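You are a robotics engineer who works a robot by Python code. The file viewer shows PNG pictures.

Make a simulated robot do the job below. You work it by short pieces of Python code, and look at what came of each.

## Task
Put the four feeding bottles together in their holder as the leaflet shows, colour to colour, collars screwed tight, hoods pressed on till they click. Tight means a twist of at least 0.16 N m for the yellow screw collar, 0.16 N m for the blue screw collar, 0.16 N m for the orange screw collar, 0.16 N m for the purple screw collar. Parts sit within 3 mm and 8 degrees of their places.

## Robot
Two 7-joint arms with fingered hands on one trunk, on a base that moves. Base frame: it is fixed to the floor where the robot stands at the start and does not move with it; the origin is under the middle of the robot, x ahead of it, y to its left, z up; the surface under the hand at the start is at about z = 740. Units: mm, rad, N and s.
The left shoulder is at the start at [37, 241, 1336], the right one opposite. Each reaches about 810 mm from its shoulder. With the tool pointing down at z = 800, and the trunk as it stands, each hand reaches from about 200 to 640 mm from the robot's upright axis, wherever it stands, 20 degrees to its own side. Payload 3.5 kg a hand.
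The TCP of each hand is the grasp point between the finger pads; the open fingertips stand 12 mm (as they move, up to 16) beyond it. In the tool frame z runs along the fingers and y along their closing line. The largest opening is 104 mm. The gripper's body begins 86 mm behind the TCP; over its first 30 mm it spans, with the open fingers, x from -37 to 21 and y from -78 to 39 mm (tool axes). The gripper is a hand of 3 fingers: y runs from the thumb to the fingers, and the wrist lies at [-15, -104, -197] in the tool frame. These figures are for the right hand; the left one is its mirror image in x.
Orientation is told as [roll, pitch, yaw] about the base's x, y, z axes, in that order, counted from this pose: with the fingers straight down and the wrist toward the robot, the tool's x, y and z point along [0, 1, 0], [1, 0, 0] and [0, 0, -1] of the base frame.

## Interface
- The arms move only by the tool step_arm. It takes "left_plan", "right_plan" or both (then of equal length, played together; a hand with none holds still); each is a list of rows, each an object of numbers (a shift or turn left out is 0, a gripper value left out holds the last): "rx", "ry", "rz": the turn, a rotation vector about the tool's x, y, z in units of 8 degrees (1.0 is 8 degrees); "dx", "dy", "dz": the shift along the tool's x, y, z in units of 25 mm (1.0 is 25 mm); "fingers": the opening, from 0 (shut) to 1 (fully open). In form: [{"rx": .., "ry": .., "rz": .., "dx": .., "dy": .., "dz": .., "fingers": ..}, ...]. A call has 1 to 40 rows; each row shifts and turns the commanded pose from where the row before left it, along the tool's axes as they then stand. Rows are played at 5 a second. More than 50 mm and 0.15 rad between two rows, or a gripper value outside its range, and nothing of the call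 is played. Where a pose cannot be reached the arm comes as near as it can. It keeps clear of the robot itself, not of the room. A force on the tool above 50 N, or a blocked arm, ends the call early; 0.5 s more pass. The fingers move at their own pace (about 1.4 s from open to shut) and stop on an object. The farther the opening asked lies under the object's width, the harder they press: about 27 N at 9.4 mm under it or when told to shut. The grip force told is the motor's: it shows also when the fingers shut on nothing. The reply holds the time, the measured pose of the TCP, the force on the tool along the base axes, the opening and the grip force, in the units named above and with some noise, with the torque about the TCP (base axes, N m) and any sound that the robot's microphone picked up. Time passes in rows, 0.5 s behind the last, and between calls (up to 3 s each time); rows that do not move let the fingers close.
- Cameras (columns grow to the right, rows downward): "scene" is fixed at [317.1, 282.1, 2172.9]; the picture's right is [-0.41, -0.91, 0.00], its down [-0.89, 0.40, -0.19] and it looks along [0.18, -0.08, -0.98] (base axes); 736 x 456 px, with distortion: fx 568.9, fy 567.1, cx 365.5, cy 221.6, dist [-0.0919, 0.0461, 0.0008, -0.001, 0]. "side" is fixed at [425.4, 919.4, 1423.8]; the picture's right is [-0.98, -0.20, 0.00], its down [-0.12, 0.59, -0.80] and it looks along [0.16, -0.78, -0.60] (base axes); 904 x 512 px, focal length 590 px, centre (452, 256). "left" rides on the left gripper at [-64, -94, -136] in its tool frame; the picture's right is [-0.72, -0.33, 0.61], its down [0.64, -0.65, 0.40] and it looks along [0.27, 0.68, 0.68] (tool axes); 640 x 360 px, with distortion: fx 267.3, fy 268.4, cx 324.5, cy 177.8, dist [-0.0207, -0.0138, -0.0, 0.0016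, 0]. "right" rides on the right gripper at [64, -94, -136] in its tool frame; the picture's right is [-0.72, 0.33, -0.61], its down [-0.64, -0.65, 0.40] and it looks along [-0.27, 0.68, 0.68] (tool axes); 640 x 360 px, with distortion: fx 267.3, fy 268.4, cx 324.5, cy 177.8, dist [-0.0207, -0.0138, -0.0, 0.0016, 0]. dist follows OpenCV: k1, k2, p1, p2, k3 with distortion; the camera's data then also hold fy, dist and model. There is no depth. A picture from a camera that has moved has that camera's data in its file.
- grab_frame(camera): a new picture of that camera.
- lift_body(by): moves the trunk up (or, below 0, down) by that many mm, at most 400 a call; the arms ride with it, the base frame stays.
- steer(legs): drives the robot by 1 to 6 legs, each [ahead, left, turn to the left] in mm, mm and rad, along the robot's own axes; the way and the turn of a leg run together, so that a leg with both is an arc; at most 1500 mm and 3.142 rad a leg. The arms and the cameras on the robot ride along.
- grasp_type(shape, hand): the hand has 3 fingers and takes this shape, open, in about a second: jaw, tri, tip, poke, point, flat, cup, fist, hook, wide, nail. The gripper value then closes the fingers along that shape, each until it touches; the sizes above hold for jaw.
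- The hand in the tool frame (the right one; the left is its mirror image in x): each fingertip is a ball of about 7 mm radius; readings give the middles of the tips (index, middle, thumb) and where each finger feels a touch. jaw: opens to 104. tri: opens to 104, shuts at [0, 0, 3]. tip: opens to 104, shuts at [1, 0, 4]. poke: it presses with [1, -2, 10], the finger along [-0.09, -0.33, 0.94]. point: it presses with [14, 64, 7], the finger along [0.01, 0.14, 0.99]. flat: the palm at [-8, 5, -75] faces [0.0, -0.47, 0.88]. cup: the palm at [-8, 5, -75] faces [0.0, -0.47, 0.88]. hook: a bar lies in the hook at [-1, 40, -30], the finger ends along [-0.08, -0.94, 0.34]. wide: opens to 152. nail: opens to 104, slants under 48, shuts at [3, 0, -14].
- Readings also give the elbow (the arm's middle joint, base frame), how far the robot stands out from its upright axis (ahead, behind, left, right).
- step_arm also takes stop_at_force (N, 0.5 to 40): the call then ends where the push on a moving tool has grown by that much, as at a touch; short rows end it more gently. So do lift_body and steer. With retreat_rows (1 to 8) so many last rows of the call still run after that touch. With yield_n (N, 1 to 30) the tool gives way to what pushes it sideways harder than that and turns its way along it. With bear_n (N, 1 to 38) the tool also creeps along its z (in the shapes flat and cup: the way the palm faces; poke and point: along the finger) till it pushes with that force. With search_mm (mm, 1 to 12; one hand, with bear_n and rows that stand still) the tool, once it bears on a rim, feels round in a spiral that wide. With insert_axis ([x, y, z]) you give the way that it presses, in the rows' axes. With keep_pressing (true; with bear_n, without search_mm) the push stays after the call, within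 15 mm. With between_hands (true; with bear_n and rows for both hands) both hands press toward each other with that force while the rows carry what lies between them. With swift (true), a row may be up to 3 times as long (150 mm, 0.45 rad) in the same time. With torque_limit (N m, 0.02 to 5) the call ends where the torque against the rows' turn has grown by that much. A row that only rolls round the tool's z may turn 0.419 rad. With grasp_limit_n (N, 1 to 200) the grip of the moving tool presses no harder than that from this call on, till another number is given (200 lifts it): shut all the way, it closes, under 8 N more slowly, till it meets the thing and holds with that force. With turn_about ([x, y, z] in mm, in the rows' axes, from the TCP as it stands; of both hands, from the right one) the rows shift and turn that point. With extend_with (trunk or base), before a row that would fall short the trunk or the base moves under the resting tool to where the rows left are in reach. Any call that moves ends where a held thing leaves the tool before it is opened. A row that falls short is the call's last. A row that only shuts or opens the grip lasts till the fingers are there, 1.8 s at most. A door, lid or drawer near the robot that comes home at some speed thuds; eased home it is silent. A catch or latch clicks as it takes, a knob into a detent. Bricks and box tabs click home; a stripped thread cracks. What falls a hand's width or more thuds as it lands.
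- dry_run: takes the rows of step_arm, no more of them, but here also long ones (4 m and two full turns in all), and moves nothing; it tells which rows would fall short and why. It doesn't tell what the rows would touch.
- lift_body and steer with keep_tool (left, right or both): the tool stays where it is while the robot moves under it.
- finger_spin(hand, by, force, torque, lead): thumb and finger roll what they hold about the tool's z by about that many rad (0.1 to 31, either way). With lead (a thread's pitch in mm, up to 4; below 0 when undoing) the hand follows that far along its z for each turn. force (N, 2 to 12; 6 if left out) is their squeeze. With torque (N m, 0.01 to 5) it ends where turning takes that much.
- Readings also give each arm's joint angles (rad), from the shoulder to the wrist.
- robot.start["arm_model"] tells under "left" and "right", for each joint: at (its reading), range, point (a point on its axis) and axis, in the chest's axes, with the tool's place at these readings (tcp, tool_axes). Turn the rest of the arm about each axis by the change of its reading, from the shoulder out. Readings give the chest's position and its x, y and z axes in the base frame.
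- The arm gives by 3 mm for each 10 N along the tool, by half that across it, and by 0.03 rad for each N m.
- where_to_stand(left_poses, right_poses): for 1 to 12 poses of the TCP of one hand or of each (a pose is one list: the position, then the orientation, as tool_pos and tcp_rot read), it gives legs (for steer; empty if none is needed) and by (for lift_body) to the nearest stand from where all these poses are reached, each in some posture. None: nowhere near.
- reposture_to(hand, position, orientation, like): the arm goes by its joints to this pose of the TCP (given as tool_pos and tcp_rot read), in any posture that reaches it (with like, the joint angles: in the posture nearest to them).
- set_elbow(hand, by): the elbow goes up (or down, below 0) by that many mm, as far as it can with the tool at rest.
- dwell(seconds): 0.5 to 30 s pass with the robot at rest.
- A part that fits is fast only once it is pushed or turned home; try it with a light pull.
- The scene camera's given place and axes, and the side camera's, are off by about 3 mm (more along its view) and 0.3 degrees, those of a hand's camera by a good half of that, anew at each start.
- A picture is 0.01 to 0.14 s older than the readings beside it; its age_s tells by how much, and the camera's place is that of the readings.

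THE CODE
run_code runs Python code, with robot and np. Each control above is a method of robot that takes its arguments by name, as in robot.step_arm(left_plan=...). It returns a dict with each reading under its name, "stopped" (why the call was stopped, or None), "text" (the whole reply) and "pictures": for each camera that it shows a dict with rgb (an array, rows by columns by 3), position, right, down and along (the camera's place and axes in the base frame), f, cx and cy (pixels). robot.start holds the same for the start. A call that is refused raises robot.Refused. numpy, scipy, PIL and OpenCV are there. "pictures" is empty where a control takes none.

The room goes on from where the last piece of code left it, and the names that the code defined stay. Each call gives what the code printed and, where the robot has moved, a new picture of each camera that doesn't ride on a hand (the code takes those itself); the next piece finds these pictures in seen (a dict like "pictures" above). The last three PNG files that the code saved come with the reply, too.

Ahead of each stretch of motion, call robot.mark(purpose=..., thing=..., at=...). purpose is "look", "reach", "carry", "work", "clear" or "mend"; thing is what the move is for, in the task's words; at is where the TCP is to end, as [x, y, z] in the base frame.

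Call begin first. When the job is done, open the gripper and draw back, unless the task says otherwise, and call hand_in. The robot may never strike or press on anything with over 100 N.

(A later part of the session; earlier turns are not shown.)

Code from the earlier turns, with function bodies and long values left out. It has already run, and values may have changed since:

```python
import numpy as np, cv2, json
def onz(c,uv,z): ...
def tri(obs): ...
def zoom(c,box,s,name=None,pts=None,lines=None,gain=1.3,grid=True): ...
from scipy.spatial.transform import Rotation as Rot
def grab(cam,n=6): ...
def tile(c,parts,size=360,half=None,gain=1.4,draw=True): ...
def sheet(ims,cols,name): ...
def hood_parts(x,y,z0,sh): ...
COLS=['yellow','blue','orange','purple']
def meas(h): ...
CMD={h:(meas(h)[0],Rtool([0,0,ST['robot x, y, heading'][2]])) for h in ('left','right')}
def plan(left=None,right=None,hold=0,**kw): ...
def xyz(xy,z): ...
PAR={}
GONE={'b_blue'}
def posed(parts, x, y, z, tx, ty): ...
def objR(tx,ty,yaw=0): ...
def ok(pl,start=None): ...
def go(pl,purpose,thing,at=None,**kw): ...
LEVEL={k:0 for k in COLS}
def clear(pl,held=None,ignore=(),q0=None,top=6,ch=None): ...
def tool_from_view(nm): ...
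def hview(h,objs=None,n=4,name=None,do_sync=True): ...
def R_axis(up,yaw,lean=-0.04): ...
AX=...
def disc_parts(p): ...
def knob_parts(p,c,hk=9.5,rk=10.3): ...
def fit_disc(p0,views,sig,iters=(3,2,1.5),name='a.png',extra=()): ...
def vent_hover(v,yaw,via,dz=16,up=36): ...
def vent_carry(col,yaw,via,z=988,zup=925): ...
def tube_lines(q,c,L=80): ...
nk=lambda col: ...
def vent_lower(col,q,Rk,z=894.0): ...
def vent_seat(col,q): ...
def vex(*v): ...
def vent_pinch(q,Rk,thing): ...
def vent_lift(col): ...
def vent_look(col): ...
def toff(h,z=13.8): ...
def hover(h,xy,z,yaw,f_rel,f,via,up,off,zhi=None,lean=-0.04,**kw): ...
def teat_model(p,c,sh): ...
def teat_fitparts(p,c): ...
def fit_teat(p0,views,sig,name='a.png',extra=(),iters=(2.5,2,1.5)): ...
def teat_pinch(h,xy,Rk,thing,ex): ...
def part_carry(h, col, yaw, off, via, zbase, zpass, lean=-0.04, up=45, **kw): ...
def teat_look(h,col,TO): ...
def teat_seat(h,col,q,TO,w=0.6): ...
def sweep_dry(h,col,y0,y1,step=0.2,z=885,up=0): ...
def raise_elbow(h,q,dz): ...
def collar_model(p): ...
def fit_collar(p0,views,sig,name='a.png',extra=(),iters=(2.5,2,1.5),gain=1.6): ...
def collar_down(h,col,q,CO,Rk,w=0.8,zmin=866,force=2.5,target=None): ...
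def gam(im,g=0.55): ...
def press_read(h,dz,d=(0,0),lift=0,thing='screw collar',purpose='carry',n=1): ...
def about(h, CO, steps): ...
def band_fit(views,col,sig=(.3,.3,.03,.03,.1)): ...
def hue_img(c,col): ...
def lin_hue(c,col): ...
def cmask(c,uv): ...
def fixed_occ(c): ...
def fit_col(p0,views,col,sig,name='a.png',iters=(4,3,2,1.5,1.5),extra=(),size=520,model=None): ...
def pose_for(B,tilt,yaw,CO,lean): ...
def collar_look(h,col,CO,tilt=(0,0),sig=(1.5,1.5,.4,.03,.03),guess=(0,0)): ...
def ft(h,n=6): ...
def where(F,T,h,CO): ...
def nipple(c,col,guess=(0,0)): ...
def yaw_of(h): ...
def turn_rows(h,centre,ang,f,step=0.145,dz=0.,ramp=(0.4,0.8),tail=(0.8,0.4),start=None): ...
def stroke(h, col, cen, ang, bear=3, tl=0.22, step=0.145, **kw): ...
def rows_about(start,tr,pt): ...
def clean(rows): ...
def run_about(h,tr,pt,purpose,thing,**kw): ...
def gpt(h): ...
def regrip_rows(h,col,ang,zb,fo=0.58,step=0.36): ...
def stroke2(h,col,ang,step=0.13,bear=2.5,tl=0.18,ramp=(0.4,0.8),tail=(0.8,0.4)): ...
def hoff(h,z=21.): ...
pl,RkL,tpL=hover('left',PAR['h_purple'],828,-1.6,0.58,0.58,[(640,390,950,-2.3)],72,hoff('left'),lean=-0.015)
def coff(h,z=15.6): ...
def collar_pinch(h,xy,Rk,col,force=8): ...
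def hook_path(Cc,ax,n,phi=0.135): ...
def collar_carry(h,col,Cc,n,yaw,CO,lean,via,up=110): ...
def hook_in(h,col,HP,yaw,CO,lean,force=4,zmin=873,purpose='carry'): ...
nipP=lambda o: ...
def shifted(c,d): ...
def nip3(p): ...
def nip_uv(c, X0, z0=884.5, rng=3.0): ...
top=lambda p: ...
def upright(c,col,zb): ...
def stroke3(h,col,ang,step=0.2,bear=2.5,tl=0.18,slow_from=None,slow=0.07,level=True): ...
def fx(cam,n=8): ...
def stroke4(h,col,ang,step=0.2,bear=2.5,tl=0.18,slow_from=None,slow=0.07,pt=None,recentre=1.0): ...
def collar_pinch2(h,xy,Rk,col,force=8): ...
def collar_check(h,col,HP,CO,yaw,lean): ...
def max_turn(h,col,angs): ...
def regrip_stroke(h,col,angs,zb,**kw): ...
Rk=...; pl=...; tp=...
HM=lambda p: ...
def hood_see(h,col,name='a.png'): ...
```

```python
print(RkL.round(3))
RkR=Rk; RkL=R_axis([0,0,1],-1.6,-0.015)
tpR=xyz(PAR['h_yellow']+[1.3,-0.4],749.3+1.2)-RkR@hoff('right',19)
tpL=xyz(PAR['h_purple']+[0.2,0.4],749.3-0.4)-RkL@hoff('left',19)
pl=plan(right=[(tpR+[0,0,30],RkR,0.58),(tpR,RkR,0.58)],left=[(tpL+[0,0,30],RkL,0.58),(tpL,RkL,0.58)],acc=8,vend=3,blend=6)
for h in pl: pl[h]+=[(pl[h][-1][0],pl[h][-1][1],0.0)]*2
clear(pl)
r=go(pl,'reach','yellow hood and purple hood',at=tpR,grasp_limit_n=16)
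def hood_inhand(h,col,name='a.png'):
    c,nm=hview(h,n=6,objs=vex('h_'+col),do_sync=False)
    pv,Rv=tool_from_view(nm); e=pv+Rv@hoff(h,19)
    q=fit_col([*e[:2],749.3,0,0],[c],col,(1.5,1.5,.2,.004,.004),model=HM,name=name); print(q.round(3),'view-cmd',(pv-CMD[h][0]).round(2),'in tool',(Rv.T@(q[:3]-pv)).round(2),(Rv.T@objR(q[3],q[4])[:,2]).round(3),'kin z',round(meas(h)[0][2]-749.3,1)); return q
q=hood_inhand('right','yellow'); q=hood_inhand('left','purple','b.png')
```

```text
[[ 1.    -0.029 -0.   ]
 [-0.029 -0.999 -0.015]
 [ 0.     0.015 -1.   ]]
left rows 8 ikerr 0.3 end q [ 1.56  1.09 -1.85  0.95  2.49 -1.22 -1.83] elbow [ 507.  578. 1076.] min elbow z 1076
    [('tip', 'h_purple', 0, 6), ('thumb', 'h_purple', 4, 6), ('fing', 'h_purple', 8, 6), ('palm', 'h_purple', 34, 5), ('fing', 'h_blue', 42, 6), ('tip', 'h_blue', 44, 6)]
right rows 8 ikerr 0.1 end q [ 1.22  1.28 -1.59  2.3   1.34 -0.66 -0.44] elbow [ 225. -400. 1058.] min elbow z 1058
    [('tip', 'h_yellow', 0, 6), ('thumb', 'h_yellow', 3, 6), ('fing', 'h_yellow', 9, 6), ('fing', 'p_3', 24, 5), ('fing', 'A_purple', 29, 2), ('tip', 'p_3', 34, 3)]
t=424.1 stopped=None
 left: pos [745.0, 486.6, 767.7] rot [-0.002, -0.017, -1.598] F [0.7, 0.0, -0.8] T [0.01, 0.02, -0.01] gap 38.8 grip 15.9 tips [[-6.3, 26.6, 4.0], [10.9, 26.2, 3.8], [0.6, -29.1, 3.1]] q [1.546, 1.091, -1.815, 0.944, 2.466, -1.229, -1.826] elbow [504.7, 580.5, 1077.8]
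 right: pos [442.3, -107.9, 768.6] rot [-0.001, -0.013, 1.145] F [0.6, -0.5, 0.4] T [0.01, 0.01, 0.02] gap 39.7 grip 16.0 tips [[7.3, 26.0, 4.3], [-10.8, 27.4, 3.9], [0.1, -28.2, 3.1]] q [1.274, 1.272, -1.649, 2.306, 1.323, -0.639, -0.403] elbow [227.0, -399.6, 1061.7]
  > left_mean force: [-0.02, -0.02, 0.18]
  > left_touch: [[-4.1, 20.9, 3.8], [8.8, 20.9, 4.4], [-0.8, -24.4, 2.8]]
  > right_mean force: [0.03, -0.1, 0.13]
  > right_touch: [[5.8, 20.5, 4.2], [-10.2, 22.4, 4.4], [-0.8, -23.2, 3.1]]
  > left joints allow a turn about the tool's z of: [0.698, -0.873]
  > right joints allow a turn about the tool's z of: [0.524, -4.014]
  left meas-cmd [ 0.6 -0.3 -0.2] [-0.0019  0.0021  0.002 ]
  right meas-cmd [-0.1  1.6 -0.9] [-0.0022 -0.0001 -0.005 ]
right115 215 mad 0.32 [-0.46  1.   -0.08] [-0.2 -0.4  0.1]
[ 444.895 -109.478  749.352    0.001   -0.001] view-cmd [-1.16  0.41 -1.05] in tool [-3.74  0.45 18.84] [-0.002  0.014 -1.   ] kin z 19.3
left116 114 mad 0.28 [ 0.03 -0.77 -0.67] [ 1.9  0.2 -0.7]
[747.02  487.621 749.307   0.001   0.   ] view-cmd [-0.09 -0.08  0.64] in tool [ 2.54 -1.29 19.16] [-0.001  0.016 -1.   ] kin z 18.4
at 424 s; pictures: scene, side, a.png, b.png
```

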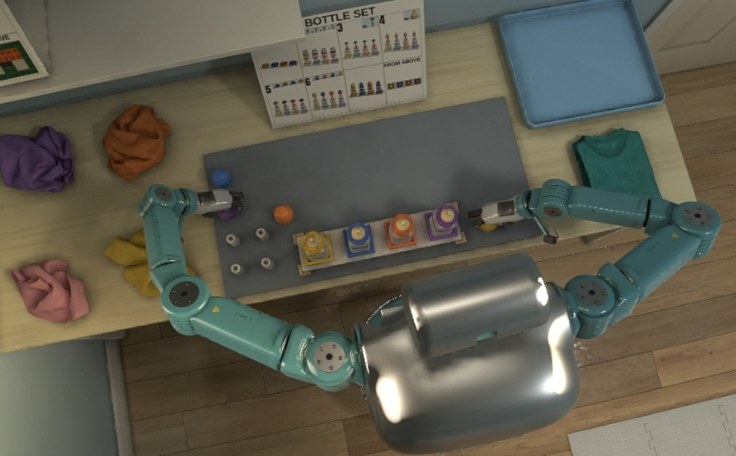

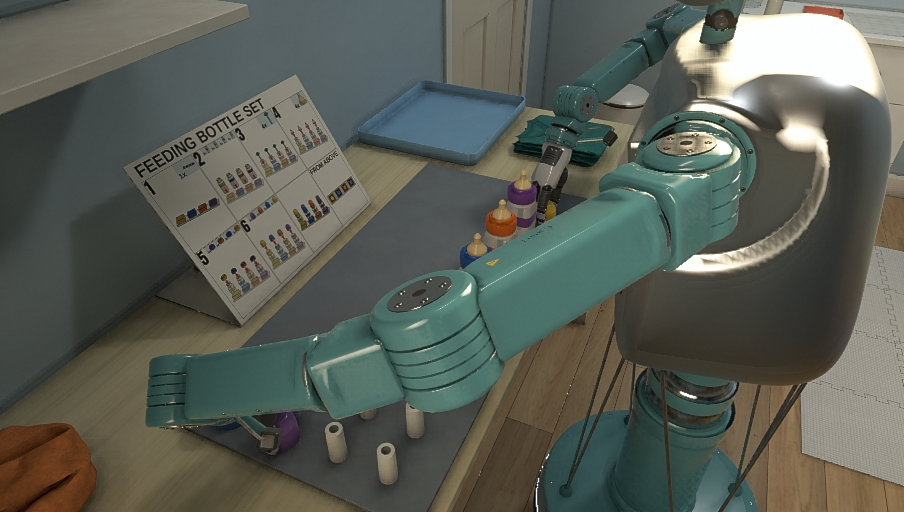

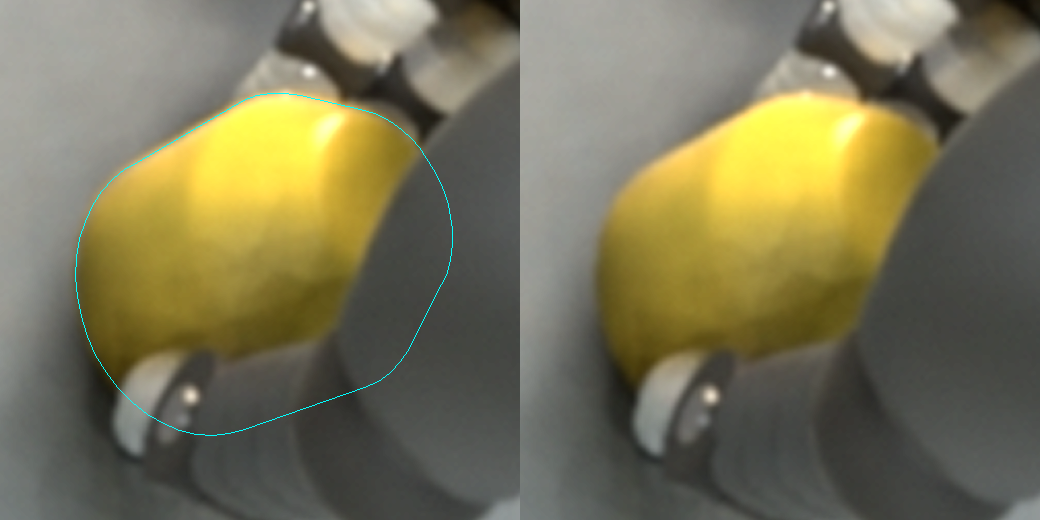

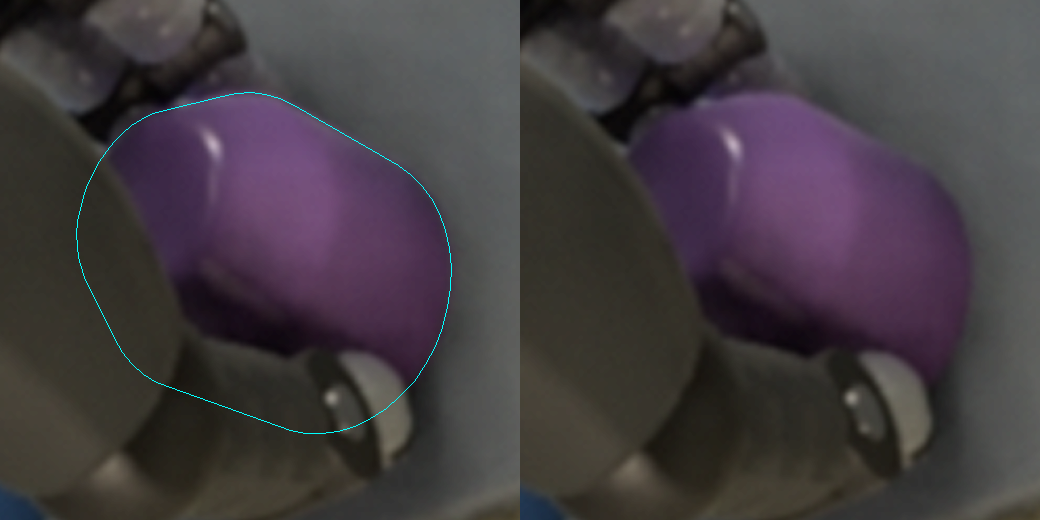

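```python
GONE.add('h_yellow'); GONE.add('h_purple')
c=fx('side',10); s=fx('scene',12)
cl,nml=hview('left',n=6,objs=vex(),do_sync=False); crr,nmr=hview('right',n=6,objs=vex(),do_sync=False)
zoom(cl,(0,0,640,360),2,'b.png',grid=False,gain=1.6); zoom(crr,(0,0,640,360),2,'c.png',grid=False,gain=1.6)
ims=[]
for v in (s,c):
  for col in COLS:
    ims.append(tile(v,collar_model([*AX[col],870.2,0,0])+nip3([*AX[col],885.2]),size=380))
sheet(ims,4,'a.png'); print(COLS)
```

```text
left117 113 mad 0.26 [ 0.02 -0.78 -0.61] [ 1.9  0.2 -0.6]
right118 214 mad 0.3 [-0.44  0.96 -0.05] [-0.3 -0.5 -0.1]
['yellow', 'blue', 'orange', 'purple']
at 424 s; pictures: b.png, c.png, a.png
```

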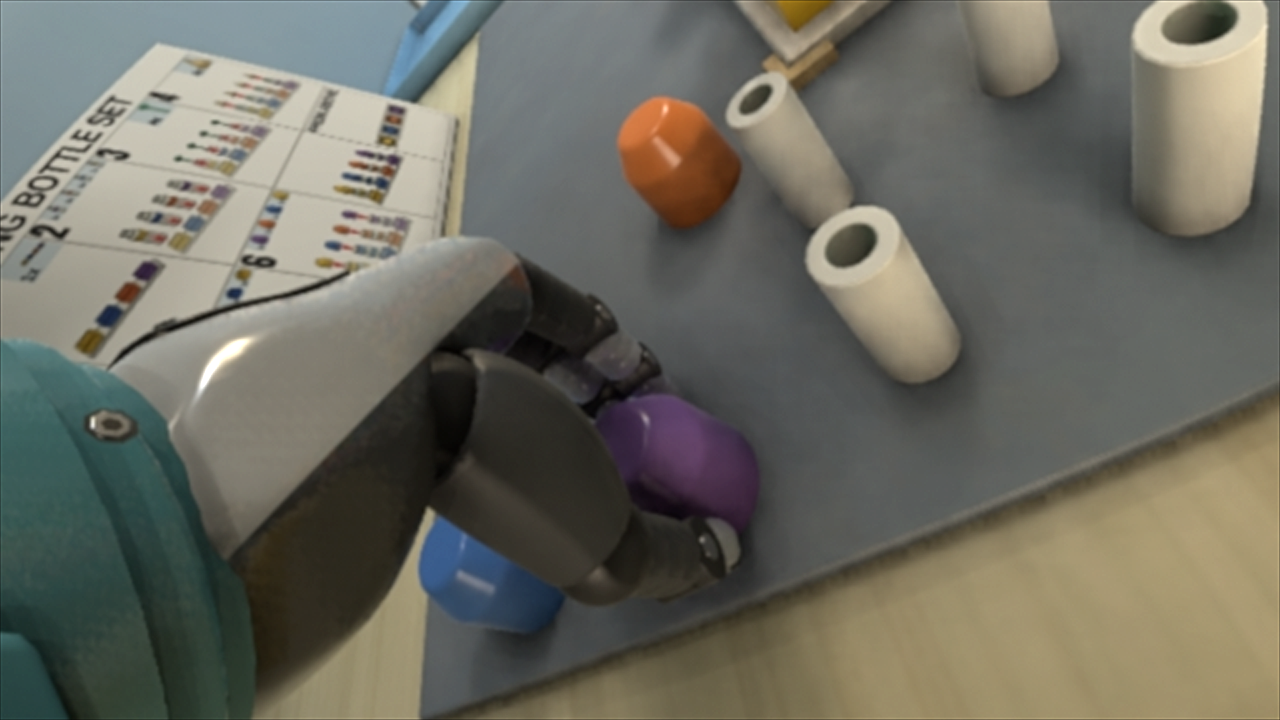

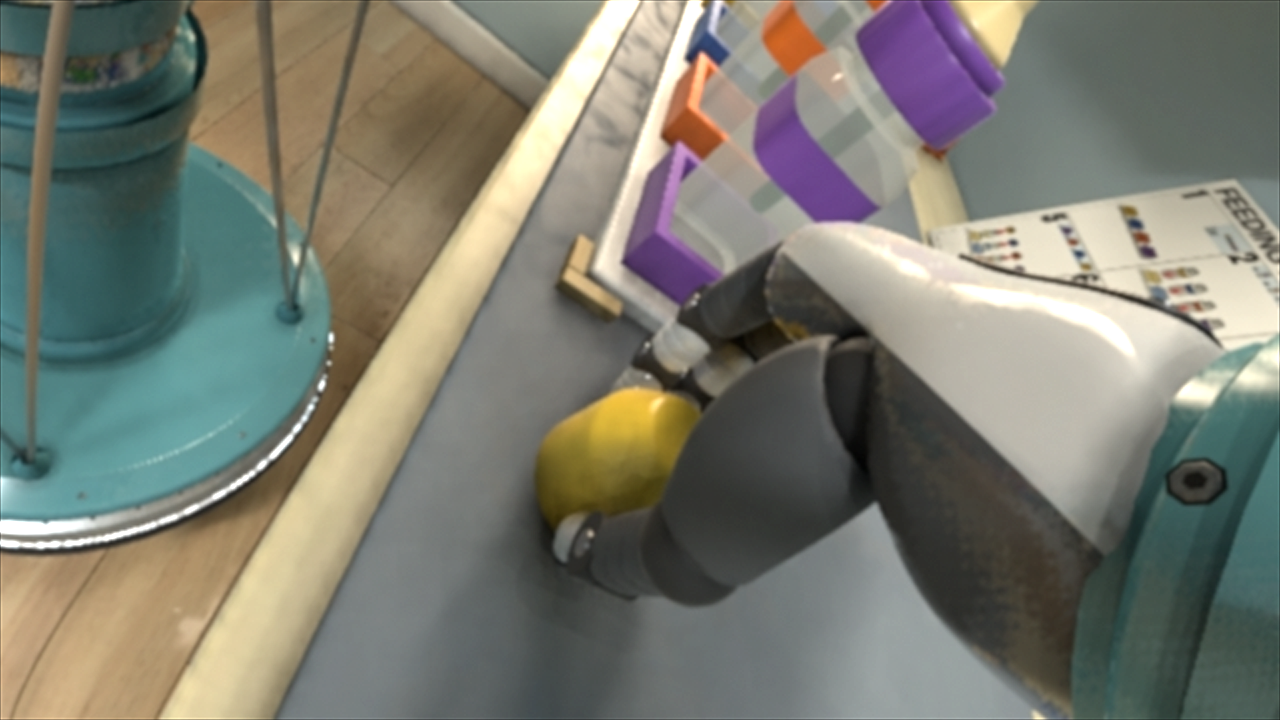

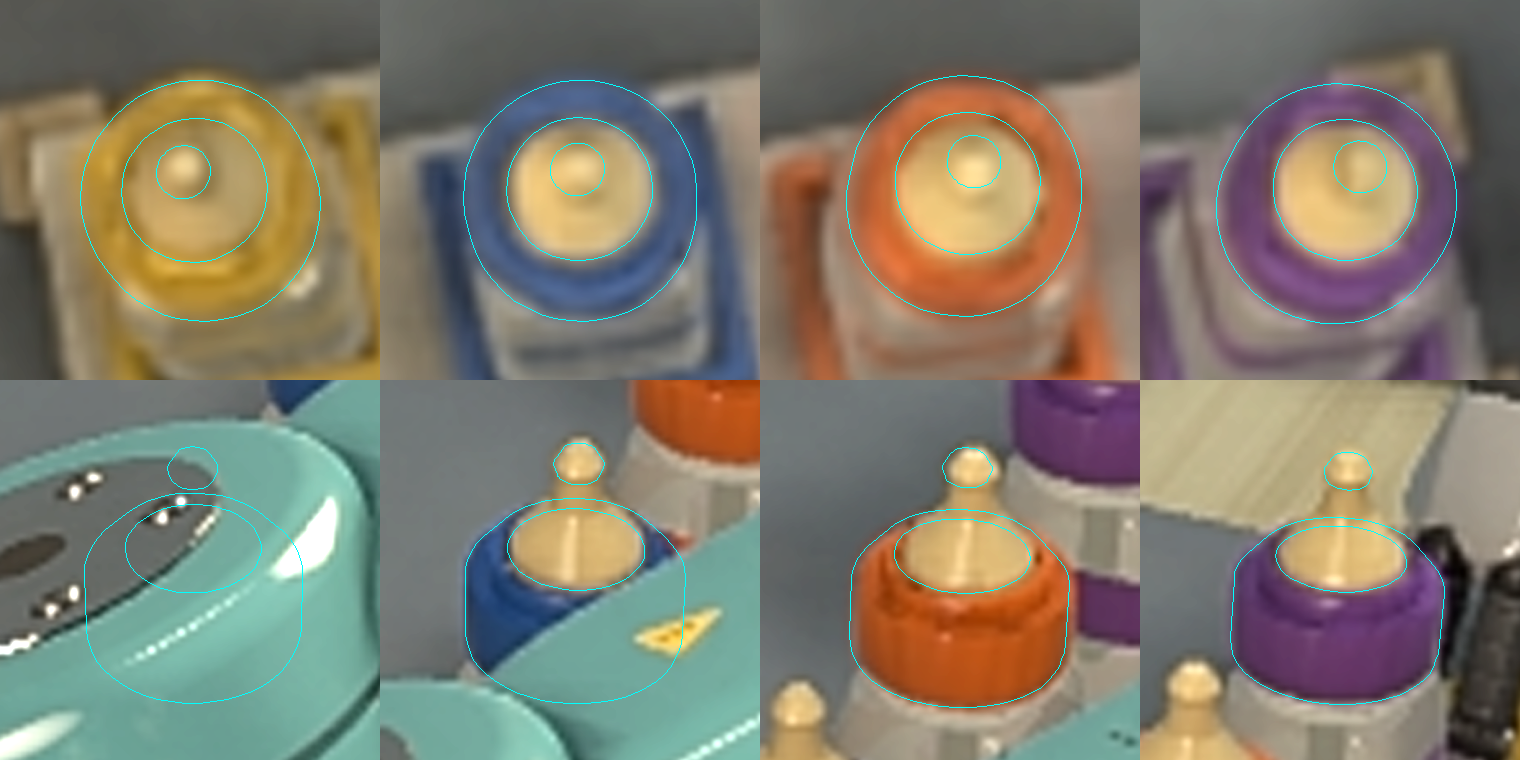

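```python
for col in COLS:
    for vs,nm_ in (([s],'scene'),([c],'side')):
        if col=='yellow' and nm_=='side': continue
        try:
            q=fit_col([*AX[col],870.2,0,0],vs,col,(2,2,.2,.002,.002),name=None); print(col,nm_,(q[:2]-AX[col]).round(2),q[2].round(2))
        except Exception as e: print(col,nm_,e)
    X=tri([s,c],[nip_uv(s,AX[col],885.2),nip_uv(c,AX[col],885.2)]) if False else None
    u=nip_uv(s,AX[col],885.2,rng=1.0); print('   nipple scene',(onz(s,u,885.2+35.5)[:2]-AX[col]).round(2))
```

```text
yellow scene [1.25 0.18] 870.2
   nipple scene [-0.05  0.99]
blue scene [ 1.62 -1.08] 870.2
blue side [ 0.07 -0.59] 870.21
   nipple scene [3.93 3.14]
orange scene [-0.39 -0.58] 870.2
orange side [-1.01 -0.72] 870.21
   nipple scene [-2.54  2.18]
purple scene [ 0.75 -1.2 ] 870.2
purple side [0.  0.3] 870.19
   nipple scene [-1.45 -4.33]
at 424 s; pictures: none, as the robot has not moved
```

```python
TOP={'yellow':AX['yellow']+[0.4,0.5],'blue':AX['blue']+[0.3,-0.6],'orange':AX['orange']+[-0.9,-0.4],'purple':AX['purple']+[0,-0.1]}
ZB=896.9; ZS=890.1
def hood_path(C,n,phi=0.08):
    hd=21.5*np.sin(phi); C=np.array(C)
    K_=[(C+1.8*n,ZB+hd+4.0,phi),(C+1.8*n,ZB+hd+1.0,phi),(C+1.7*n,ZB+hd-0.9,phi),(C+0.9*n,ZB+0.1,phi),(C+0.0*n,ZB-0.8,phi),(C-0.6*n,ZB-hd-0.4,phi*0.9),(C-0.5*n,ZB-3.0,phi*0.5),(C-0.2*n,ZB-3.8,phi*0.15),(C,ZB-4.8,0)]
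    return [(xyz(b,z),n*t) for b,z,t in K_]
def hood_carry(h,col,n,yaw,CO,lean,via,up,top=52):
    HP=hood_path(TOP[col],n); p1,R1_=pose_for(*HP[0],yaw,CO,lean); p_,R_=CMD[h]
    wps=[(p_+[0,0,up],None,0.0)]+[(np.array(w[:3],float),R_axis([0,0,1],w[3],lean),0.0) for w in via]+[(p1+[0,0,top],R1_,0.0),(p1,R1_,0.0)]
    pl=plan(**{h:wps},blend=[min(up*0.7,70)]+[50]*len(via)+[18],acc=10,vmax=38,vend=4,wmax=0.14)
    return pl,HP
COR=np.array([-3.4,-0.1,19.0]); lean=-0.014
for yaw in (0.9,1.15,1.4):
    nlow=-np.array([np.cos(yaw),np.sin(yaw)])
    pl,HP=hood_carry('right','yellow',nlow,yaw,COR,lean,[(500,-30,985,1.15)],190)
    ex=[(*pose_for(b,t,yaw,COR,lean),0.0) for b,t in (HP[4],HP[-1],(xyz(TOP['yellow'],880),np.zeros(2)))]
    print(yaw); clear({'right':pl['right']+ex},held=(24,19,42),top=8); print(ok({'right':pl['right']+ex}))
for t in pl['right']: print(t[0].round(0),end=' ')
```

```text
0.9
right rows 25 ikerr 0.3 end q [ 1.77 -0.29 -1.64  1.58  1.06 -1.05  0.9 ] elbow [ 491.  -55. 1113.] min elbow z 1065
    [('held', 'A_yellow', -28, 22), ('tip', 'A_yellow', -6, 24), ('thumb', 'A_yellow', 8, 24), ('fing', 'A_yellow', 10, 24), ('held', 'A_blue', 25, 15), ('held', 'A_orange', 28, 13), ('palm', 'A_yellow', 29, 24), ('held', 'A_purple', 30, 8)]
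True
1.15
right rows 25 ikerr 0.3 end q [ 1.74 -0.25 -1.62  1.53  1.22 -0.94  0.52] elbow [ 492.  -66. 1106.] min elbow z 1065
    [('held', 'A_yellow', -28, 22), ('tip', 'A_yellow', -6, 24), ('thumb', 'A_yellow', 8, 24), ('fing', 'A_yellow', 10, 24), ('held', 'A_blue', 25, 15), ('held', 'A_orange', 28, 13), ('palm', 'A_yellow', 29, 24), ('held', 'A_purple', 30, 8)]
True
1.4
right rows 25 ikerr 0.3 end q [ 1.7  -0.25 -1.58  1.44  1.44 -0.91  0.09] elbow [ 492.  -67. 1097.] min elbow z 1065
    [('held', 'A_yellow', -28, 22), ('tip', 'A_yellow', -6, 24), ('thumb', 'A_yellow', 8, 24), ('fing', 'A_yellow', 10, 24), ('held', 'A_blue', 25, 15), ('held', 'A_orange', 28, 13), ('palm', 'A_yellow', 29, 24), ('held', 'A_purple', 30, 8)]
True
[ 442. -109.  779.] [ 442. -109.  798.] [ 442. -109.  826.] [ 442. -109.  862.] [ 443. -109.  899.] [ 447. -103.  935.] [460. -85. 964.] [480. -57. 976.] [496. -24. 982.] [506.  11. 984.] [512.  48. 982.] [517.  84. 981.] [523. 121. 980.] [528. 157. 979.] [534. 194. 978.] [539. 230. 976.] [545. 266. 975.] [549. 298. 974.] [551. 312. 957.] [551. 312. 939.] [551. 312. 927.] [551. 312. 922.]
at 424 s; pictures: scene, side
```

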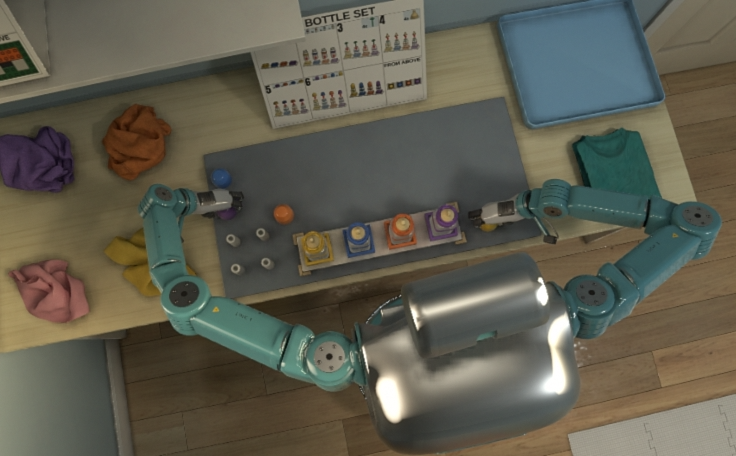

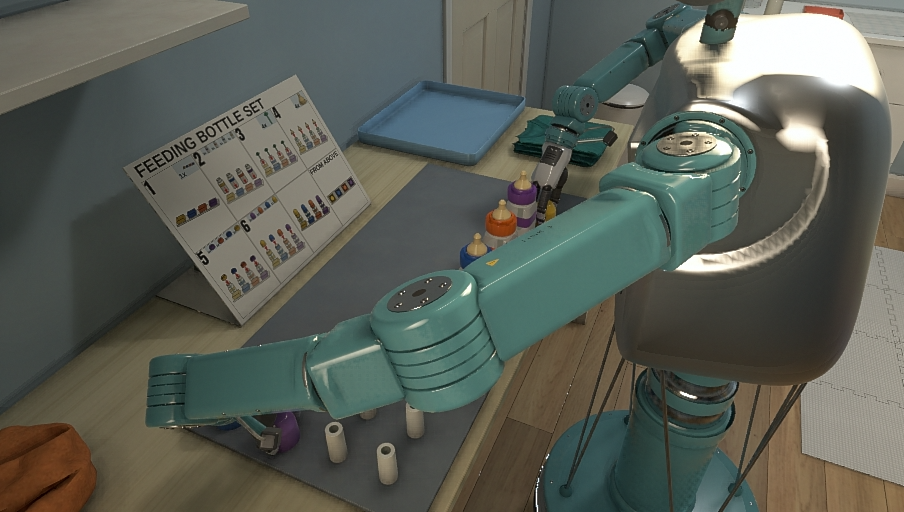

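```python
yaw=1.15; nlow=-np.array([np.cos(yaw),np.sin(yaw)])
pl,HP=hood_carry('right','yellow',nlow,yaw,COR,lean,[(500,-30,985,1.15)],190)
r=go(pl,'carry','yellow hood')
def hood_check(h,col,HP,CO,side=True):
    B,t=HP[0]
    p,R=meas(h); print('kin: meas-plan',(p+R@CO-B).round(2))
    cr,nm=hview(h,n=8,objs=vex(),do_sync=False); pv,Rv=tool_from_view(nm)
    print('view: tool-based minus plan',(pv+Rv@CO-B).round(2))
    P=HM([*(pv+Rv@CO),*t])+collar_model([*TOP[col],870.2,0,0])[:1]
    ims=[tile(cr,P,size=600,gain=1.8,draw=d) for d in (True,False)]
    c=fx('side')
    if side:
        P=HM([*B,*t])+collar_model([*TOP[col],870.2,0,0])[:1]
        ims+=[tile(c,P,size=600,gain=1.3,draw=d) for d in (True,False)]
    sheet(ims,2,'a.png'); return cr,c,pv,Rv
cr,c,pv,Rv=hood_check('right','yellow',HP,COR,side=False)
zoom(cr,(0,0,640,360),2,'b.png',grid=False,gain=1.6);
```

```text
t=428.9 stopped=None
 right: pos [551.8, 312.5, 921.4] rot [0.005, -0.094, 1.151] F [0.2, 0.8, 0.0] T [-0.02, 0.01, 0.0] gap 38.1 grip 16.8 tips [[6.8, 24.3, 4.5], [-10.9, 26.7, 4.1], [0.1, -28.2, 3.1]] q [1.765, -0.195, -1.6, 1.618, 1.18, -0.89, 0.588] elbow [493.1, -82.5, 1119.7]
  > left_touch: [[-5.2, 20.8, 4.6], [8.7, 21.4, 3.6], [-0.1, -24.2, 2.5]]
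  > right_touch: [[6.6, 20.9, 4.2], [-9.9, 22.2, 3.7], [-0.6, -23.9, 2.1]]
  > right joints allow a turn about the tool's z of: [0.873, -1.047]
  right meas-cmd [ 0.9 -1.  -0.1] [0.002  0.0046 0.0015]
kin: meas-plan [ 0.86 -0.98 -0.16]
right119 167 mad 0.22 [-0.19  0.62 -0.15] [-1.3 -0.4 -0.3]
view: tool-based minus plan [-1.02 -1.22 -0.95]
at 429 s; pictures: scene, side, a.png, b.png
```

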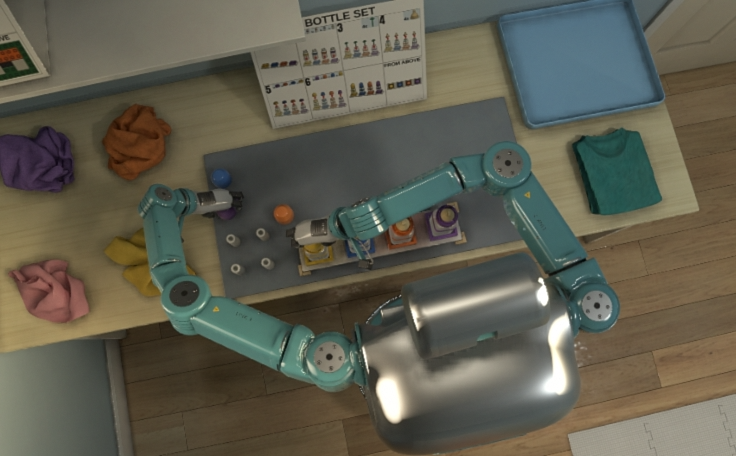

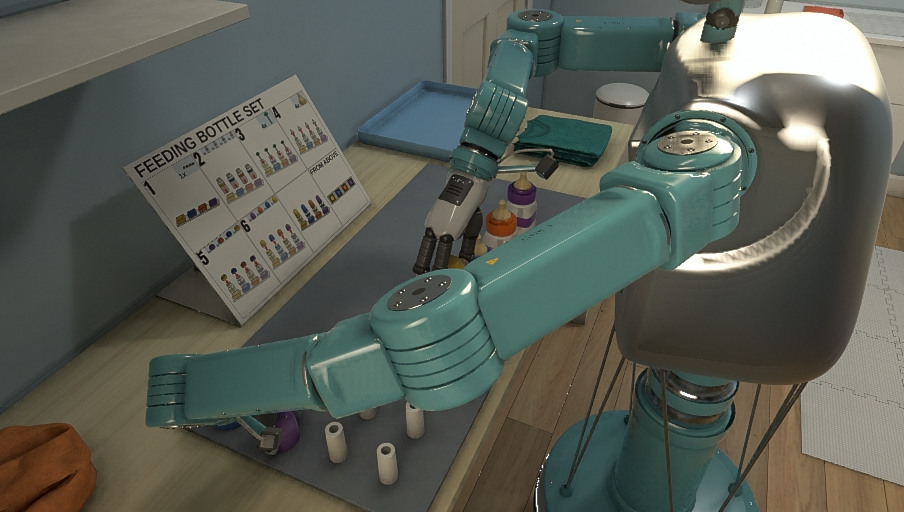

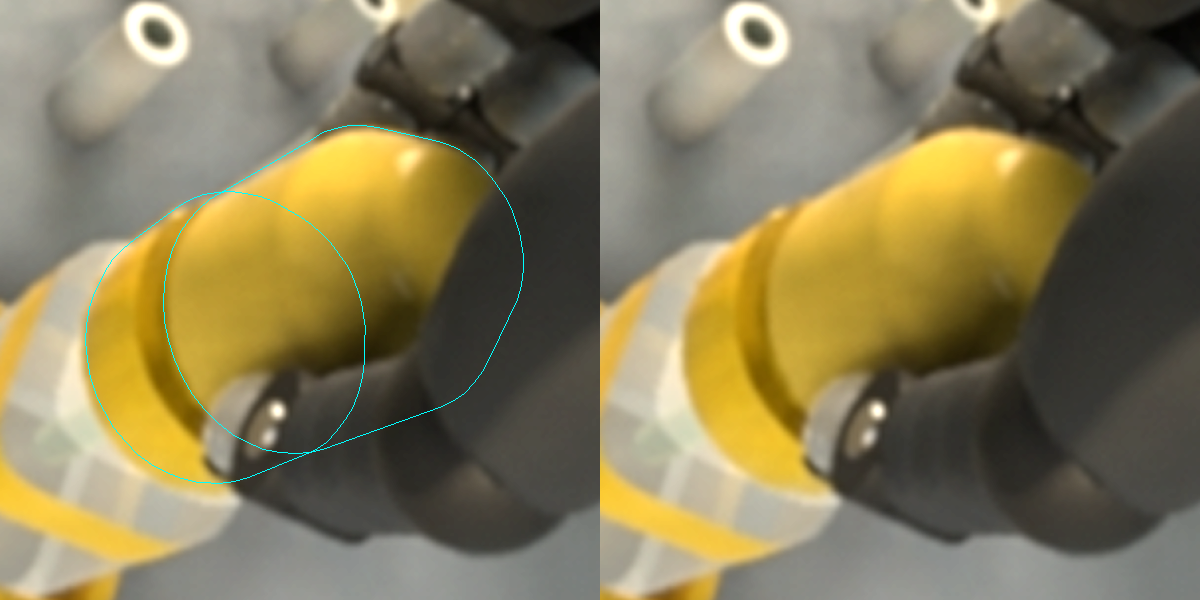

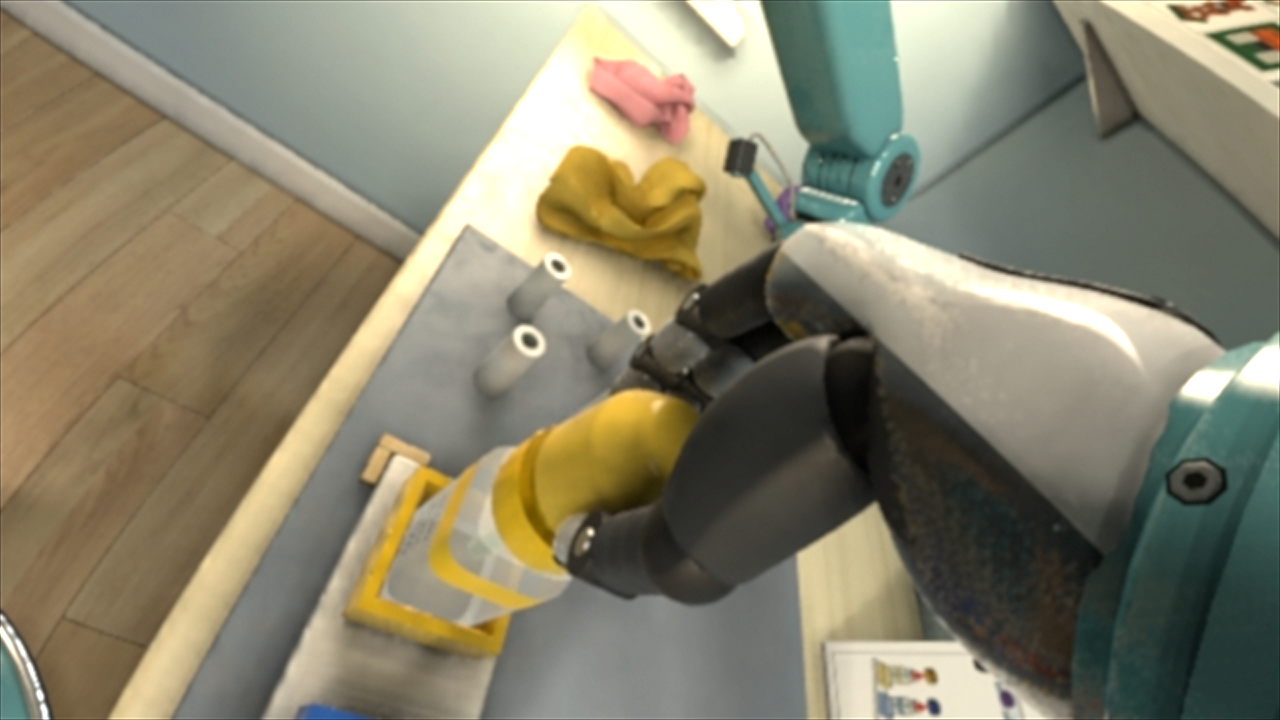

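```python
def hood_in(h,col,HP,yaw,CO,lean,force=4,zmin=888.5):
    K_=HP[1:]+[(xyz(TOP[col],z),np.zeros(2)) for z in np.arange(891,zmin-0.1,-1.2)]
    tr=[(*pose_for(b,t,yaw,CO,lean),0.0) for b,t in K_]
    print([round(float(k[0][2]),1) for k in K_])
    r=go({h:tr},'carry','%s hood'%col,stop_at_force=force)
    p,R=meas(h); print('B',(p+R@CO-xyz(TOP[col],0)).round(1)); return r
p1,R1=pose_for(*HP[0],yaw,COR,lean); CMD['right']=(p1+[0.3,-0.1,-0.4],Rot.from_rotvec([0.001,0.002,0.0]).as_matrix()@R1)
r=hood_in('right','yellow',HP,yaw,COR,lean)
print(r['text'])
cr,nm=hview('right',n=8,objs=vex(),do_sync=False)
P=HM([*TOP['yellow'],ZS,0,0])+collar_model([*TOP['yellow'],870.2,0,0])[:1]
sheet([tile(cr,P,size=600,gain=1.8,draw=d) for d in (True,False)],2,'a.png')
```

```text
[899.6, 897.7, 897.0, 896.1, 894.8, 893.9, 893.1, 892.1, 891.0, 889.8, 888.6]
t=431.9 stopped=stopped in row 11 (right hand): the force on the tool changed by as much as was asked; the commanded pose now lies on the row's line, as far along as the tool got
 right: pos [552.1, 317.2, 913.0] rot [-0.001, -0.02, 1.148] F [0.4, -0.3, 1.7] T [-0.02, -0.01, -0.01] gap 37.9 grip 16.0 tips [[6.4, 25.2, 4.5], [-10.9, 26.7, 4.1], [0.3, -28.7, 2.5]] q [1.768, -0.255, -1.609, 1.529, 1.25, -0.937, 0.525] elbow [491.8, -71.6, 1116.9]
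  > left_touch: [[-4.7, 20.8, 4.5], [9.6, 20.5, 3.4], [-0.6, -23.8, 3.0]]
  > right_touch: [[4.9, 20.9, 3.9], [-9.0, 20.4, 3.3], [-1.5, -24.2, 3.3]]
  > right joints allow a turn about the tool's z of: [0.698, -0.873]
  > stopped in row 11 (right hand): the force on the tool changed by as much as was asked; the commanded pose now lies on the row's line, as far along as the tool got
  right meas-cmd [-0.1  0.6  5.4] [ 0.0051 -0.0034 -0.002 ]
  CMD reset
B [ -0.    0.7 894. ]
clock: 431.9
left_tool_pos: [744.9, 486.4, 767.6]
left_tcp_rot: [-0.002, -0.017, -1.598]
left_contact_force: [0.5, -0.8, 0.5]
left_wrist_torque: [0.01, 0.0, 0.01]
left_finger_gap: 38.1
left_grip_force: 16.5
left_shape: jaw
left_fingertips: [[-6.3, 26.6, 4.0], [11.1, 25.1, 4.2], [0.6, -29.1, 3.1]]
left_touch: [[-4.7, 20.8, 4.5], [9.6, 20.5, 3.4], [-0.6, -23.8, 3.0]]
left_joint angles: [1.541, 1.086, -1.815, 0.937, 2.468, -1.229, -1.831]
left_elbow: [507.4, 575.3, 1075.2]
right_tool_pos: [552.1, 317.2, 913.0]
right_tcp_rot: [-0.001, -0.02, 1.148]
right_contact_force: [0.4, -0.3, 1.7]
right_wrist_torque: [-0.02, -0.01, -0.01]
right_finger_gap: 37.9
right_grip_force: 16.0
right_shape: jaw
right_fingertips: [[6.4, 25.2, 4.5], [-10.9, 26.7, 4.1], [0.3, -28.7, 2.5]]
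right_touch: [[4.9, 20.9, 3.9], [-9.0, 20.4, 3.3], [-1.5, -24.2, 3.3]]
right_joint angles: [1.768, -0.255, -1.609, 1.529, 1.25, -0.937, 0.525]
right_elbow: [491.8, -71.6, 1116.9]
right joints allow a turn about the tool's z of: [0.698, -0.873]
trunk travel left (down, up): [-218.0, 536.0]
robot x, y, heading: [150.7, 146.8, -0.222]
stands out: [553.0, 240.0, 626.0, 305.0]
chest position: [223.3, 132.3, 1123.5]
chest axes: [[0.9558, -0.2132, -0.2027], [0.2177, 0.976, 0.0], [0.1978, -0.0442, 0.9792]]
stopped in row 11 (right hand): the force on the tool changed by as much as was asked; the commanded pose now lies on the row's line, as far along as the tool got
right120 150 mad 0.39 [-0.57  0.66 -0.51] [-1.3 -1.2 -0.3]
at 432 s; pictures: scene, side, a.png
```

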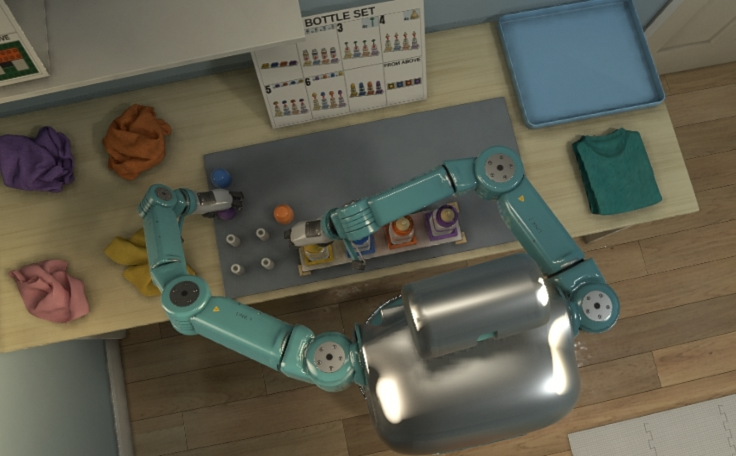

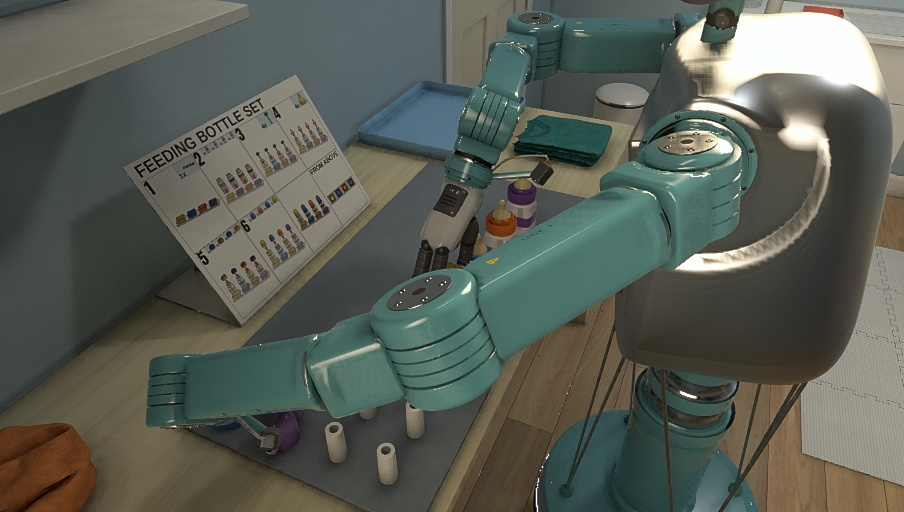

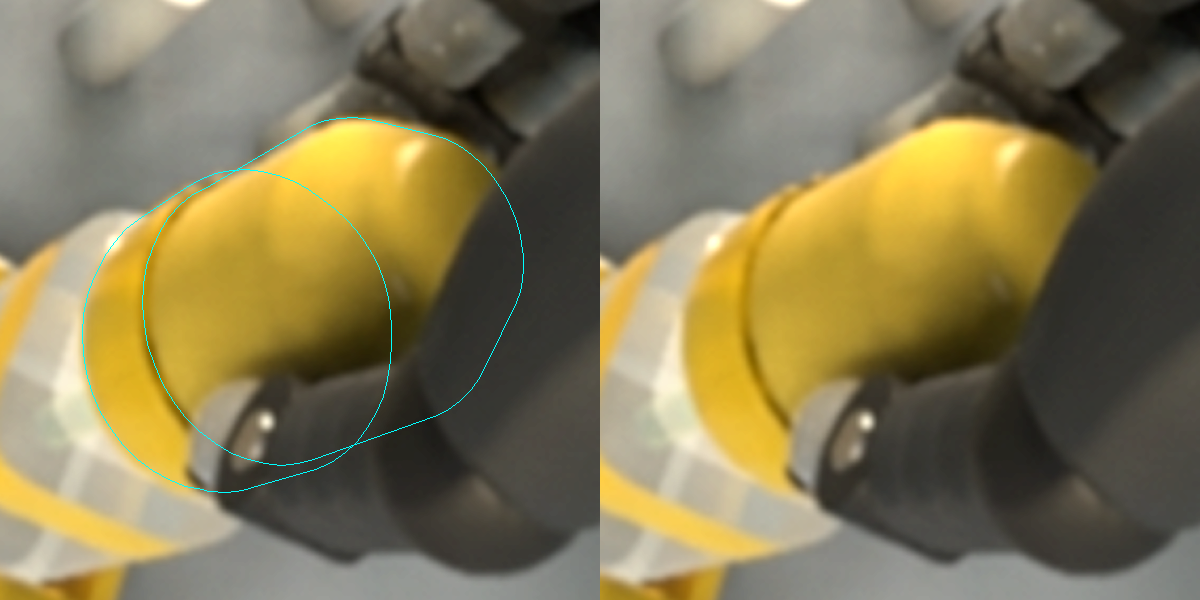

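```python
def press(h,col,CO,force=19,depth=14,step=1.0):
    p_,R_=CMD[h]; tr=[(p_-[0,0,d],R_,0.0) for d in np.arange(step,depth+0.01,step)]
    r=go({h:tr},'work','%s hood'%col,stop_at_force=force)
    p,R=meas(h); print('B',(p+R@CO-xyz(TOP[col],0)).round(1)); print([l for l in r['text'].split('\n') if 'sound' in l or 'click' in l or 'heard' in l]); return r
def hood_pic(h,col,side=True):
    cr,nm=hview(h,n=8,objs=vex(),do_sync=False)
    P=HM([*TOP[col],ZS,0,0])+collar_model([*TOP[col],870.2,0,0])[:1]
    ims=[tile(cr,P,size=600,gain=1.8,draw=d) for d in (True,False)]
    if side:
        c=fx('side'); ims+=[tile(c,P,size=600,gain=1.3,draw=d) for d in (True,False)]
    sheet(ims,2,'a.png')
r=press('right','yellow',COR)
hood_pic('right','yellow',False)
```

```text
t=435.1 stopped=None
 right: pos [552.5, 317.7, 905.6] rot [-0.001, -0.021, 1.148] F [-1.5, -0.2, 17.7] T [-0.03, -0.02, -0.07] gap 39.2 grip 15.9 tips [[6.0, 23.6, 3.7], [-11.5, 25.7, 2.7], [0.3, -28.7, 2.5]] q [1.705, -0.257, -1.578, 1.524, 1.197, -0.974, 0.506] elbow [488.5, -65.0, 1100.0]
  > left_touch: [[-5.6, 21.5, 4.3], [9.0, 20.8, 3.9], [0.0, -23.8, 3.1]]
  > right_touch: [[5.2, 19.8, 3.6], [-9.1, 21.0, 3.7], [-0.6, -23.9, 3.3]]
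  > right joints allow a turn about the tool's z of: [0.698, -0.873]
  > heard: snap
  right meas-cmd [0.4 0.5 6.6] [ 0.0009 -0.0004 -0.    ]
  CMD reset
B [  0.4   1.2 886.6]
['heard: snap']
right121 183 mad 0.27 [-0.12  0.84  0.36] [-1.3  0.1 -0.5]
at 436 s; pictures: scene, side, a.png
```

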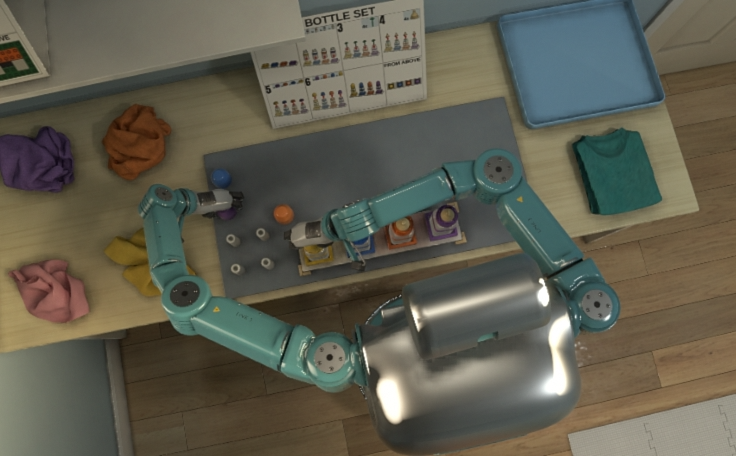

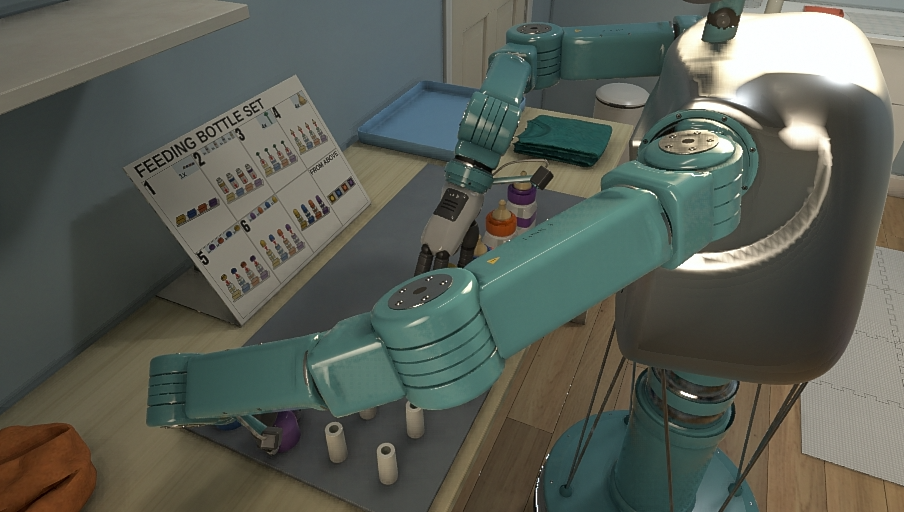

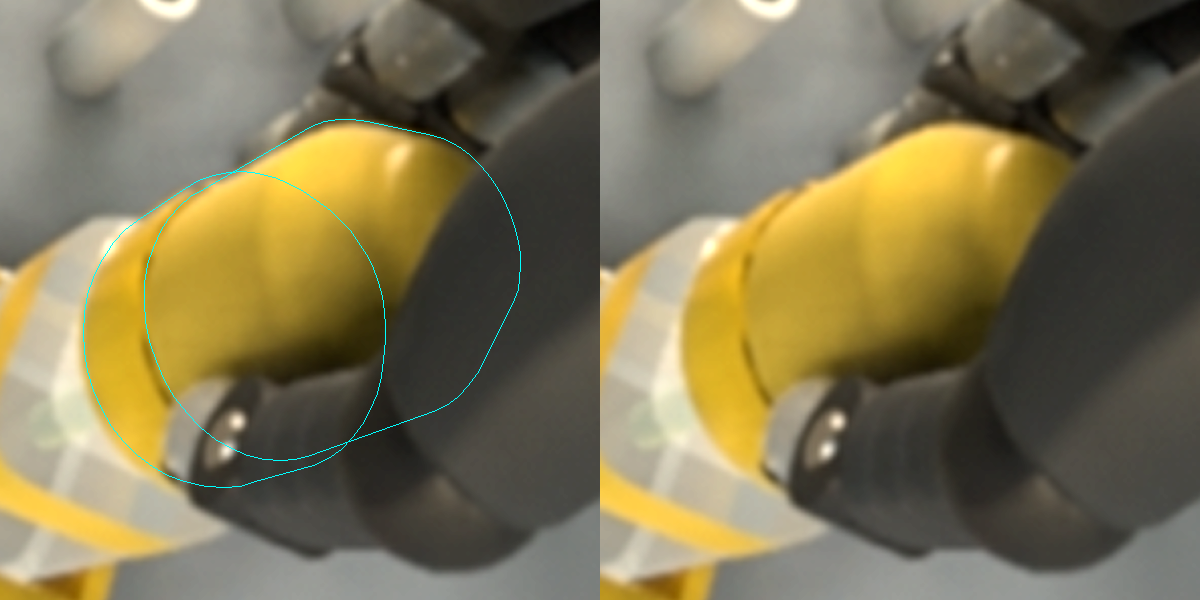

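```python
def pull(h,col,dz,cmdz):
    p_,R_=CMD[h]; CMD[h]=(np.array([p_[0],p_[1],cmdz]),R_); p_=CMD[h][0]
    tr=[(p_+[0,0,dz*s],R_,0.0) for s in (0.3,0.6,0.85,1.0)]
    return go({h:tr},'work','%s hood'%col)
c0=grab('right',4)
r=pull('right','yellow',12.0,899.0)
c1=grab('right',4)
sheet([zoom(c_,(160,170,400,350),2.5,grid=False,gain=1.5) for c_ in (c0,c1)],2,'a.png')
```

```text
t=436.8 stopped=None
 right: pos [553.3, 315.8, 909.2] rot [0.0, -0.017, 1.149] F [-0.9, 0.7, -1.1] T [0.1, -0.01, 0.04] gap 39.0 grip 16.4 tips [[6.0, 23.6, 3.7], [-11.5, 25.7, 2.7], [0.3, -28.7, 2.5]] q [1.712, -0.253, -1.569, 1.527, 1.208, -0.986, 0.501] elbow [489.0, -65.2, 1101.7]
  > left_touch: [[-5.3, 21.4, 4.5], [8.6, 20.6, 4.5], [-0.6, -24.5, 2.5]]
  > right_touch: [[5.4, 19.7, 4.6], [-10.6, 20.9, 3.1], [-0.7, -23.2, 2.4]]
  > right joints allow a turn about the tool's z of: [0.698, -0.873]
  right meas-cmd [ 0.8 -1.9 -1.8] [-0.0032  0.0026  0.001 ]
at 437 s; pictures: scene, side, a.png
```

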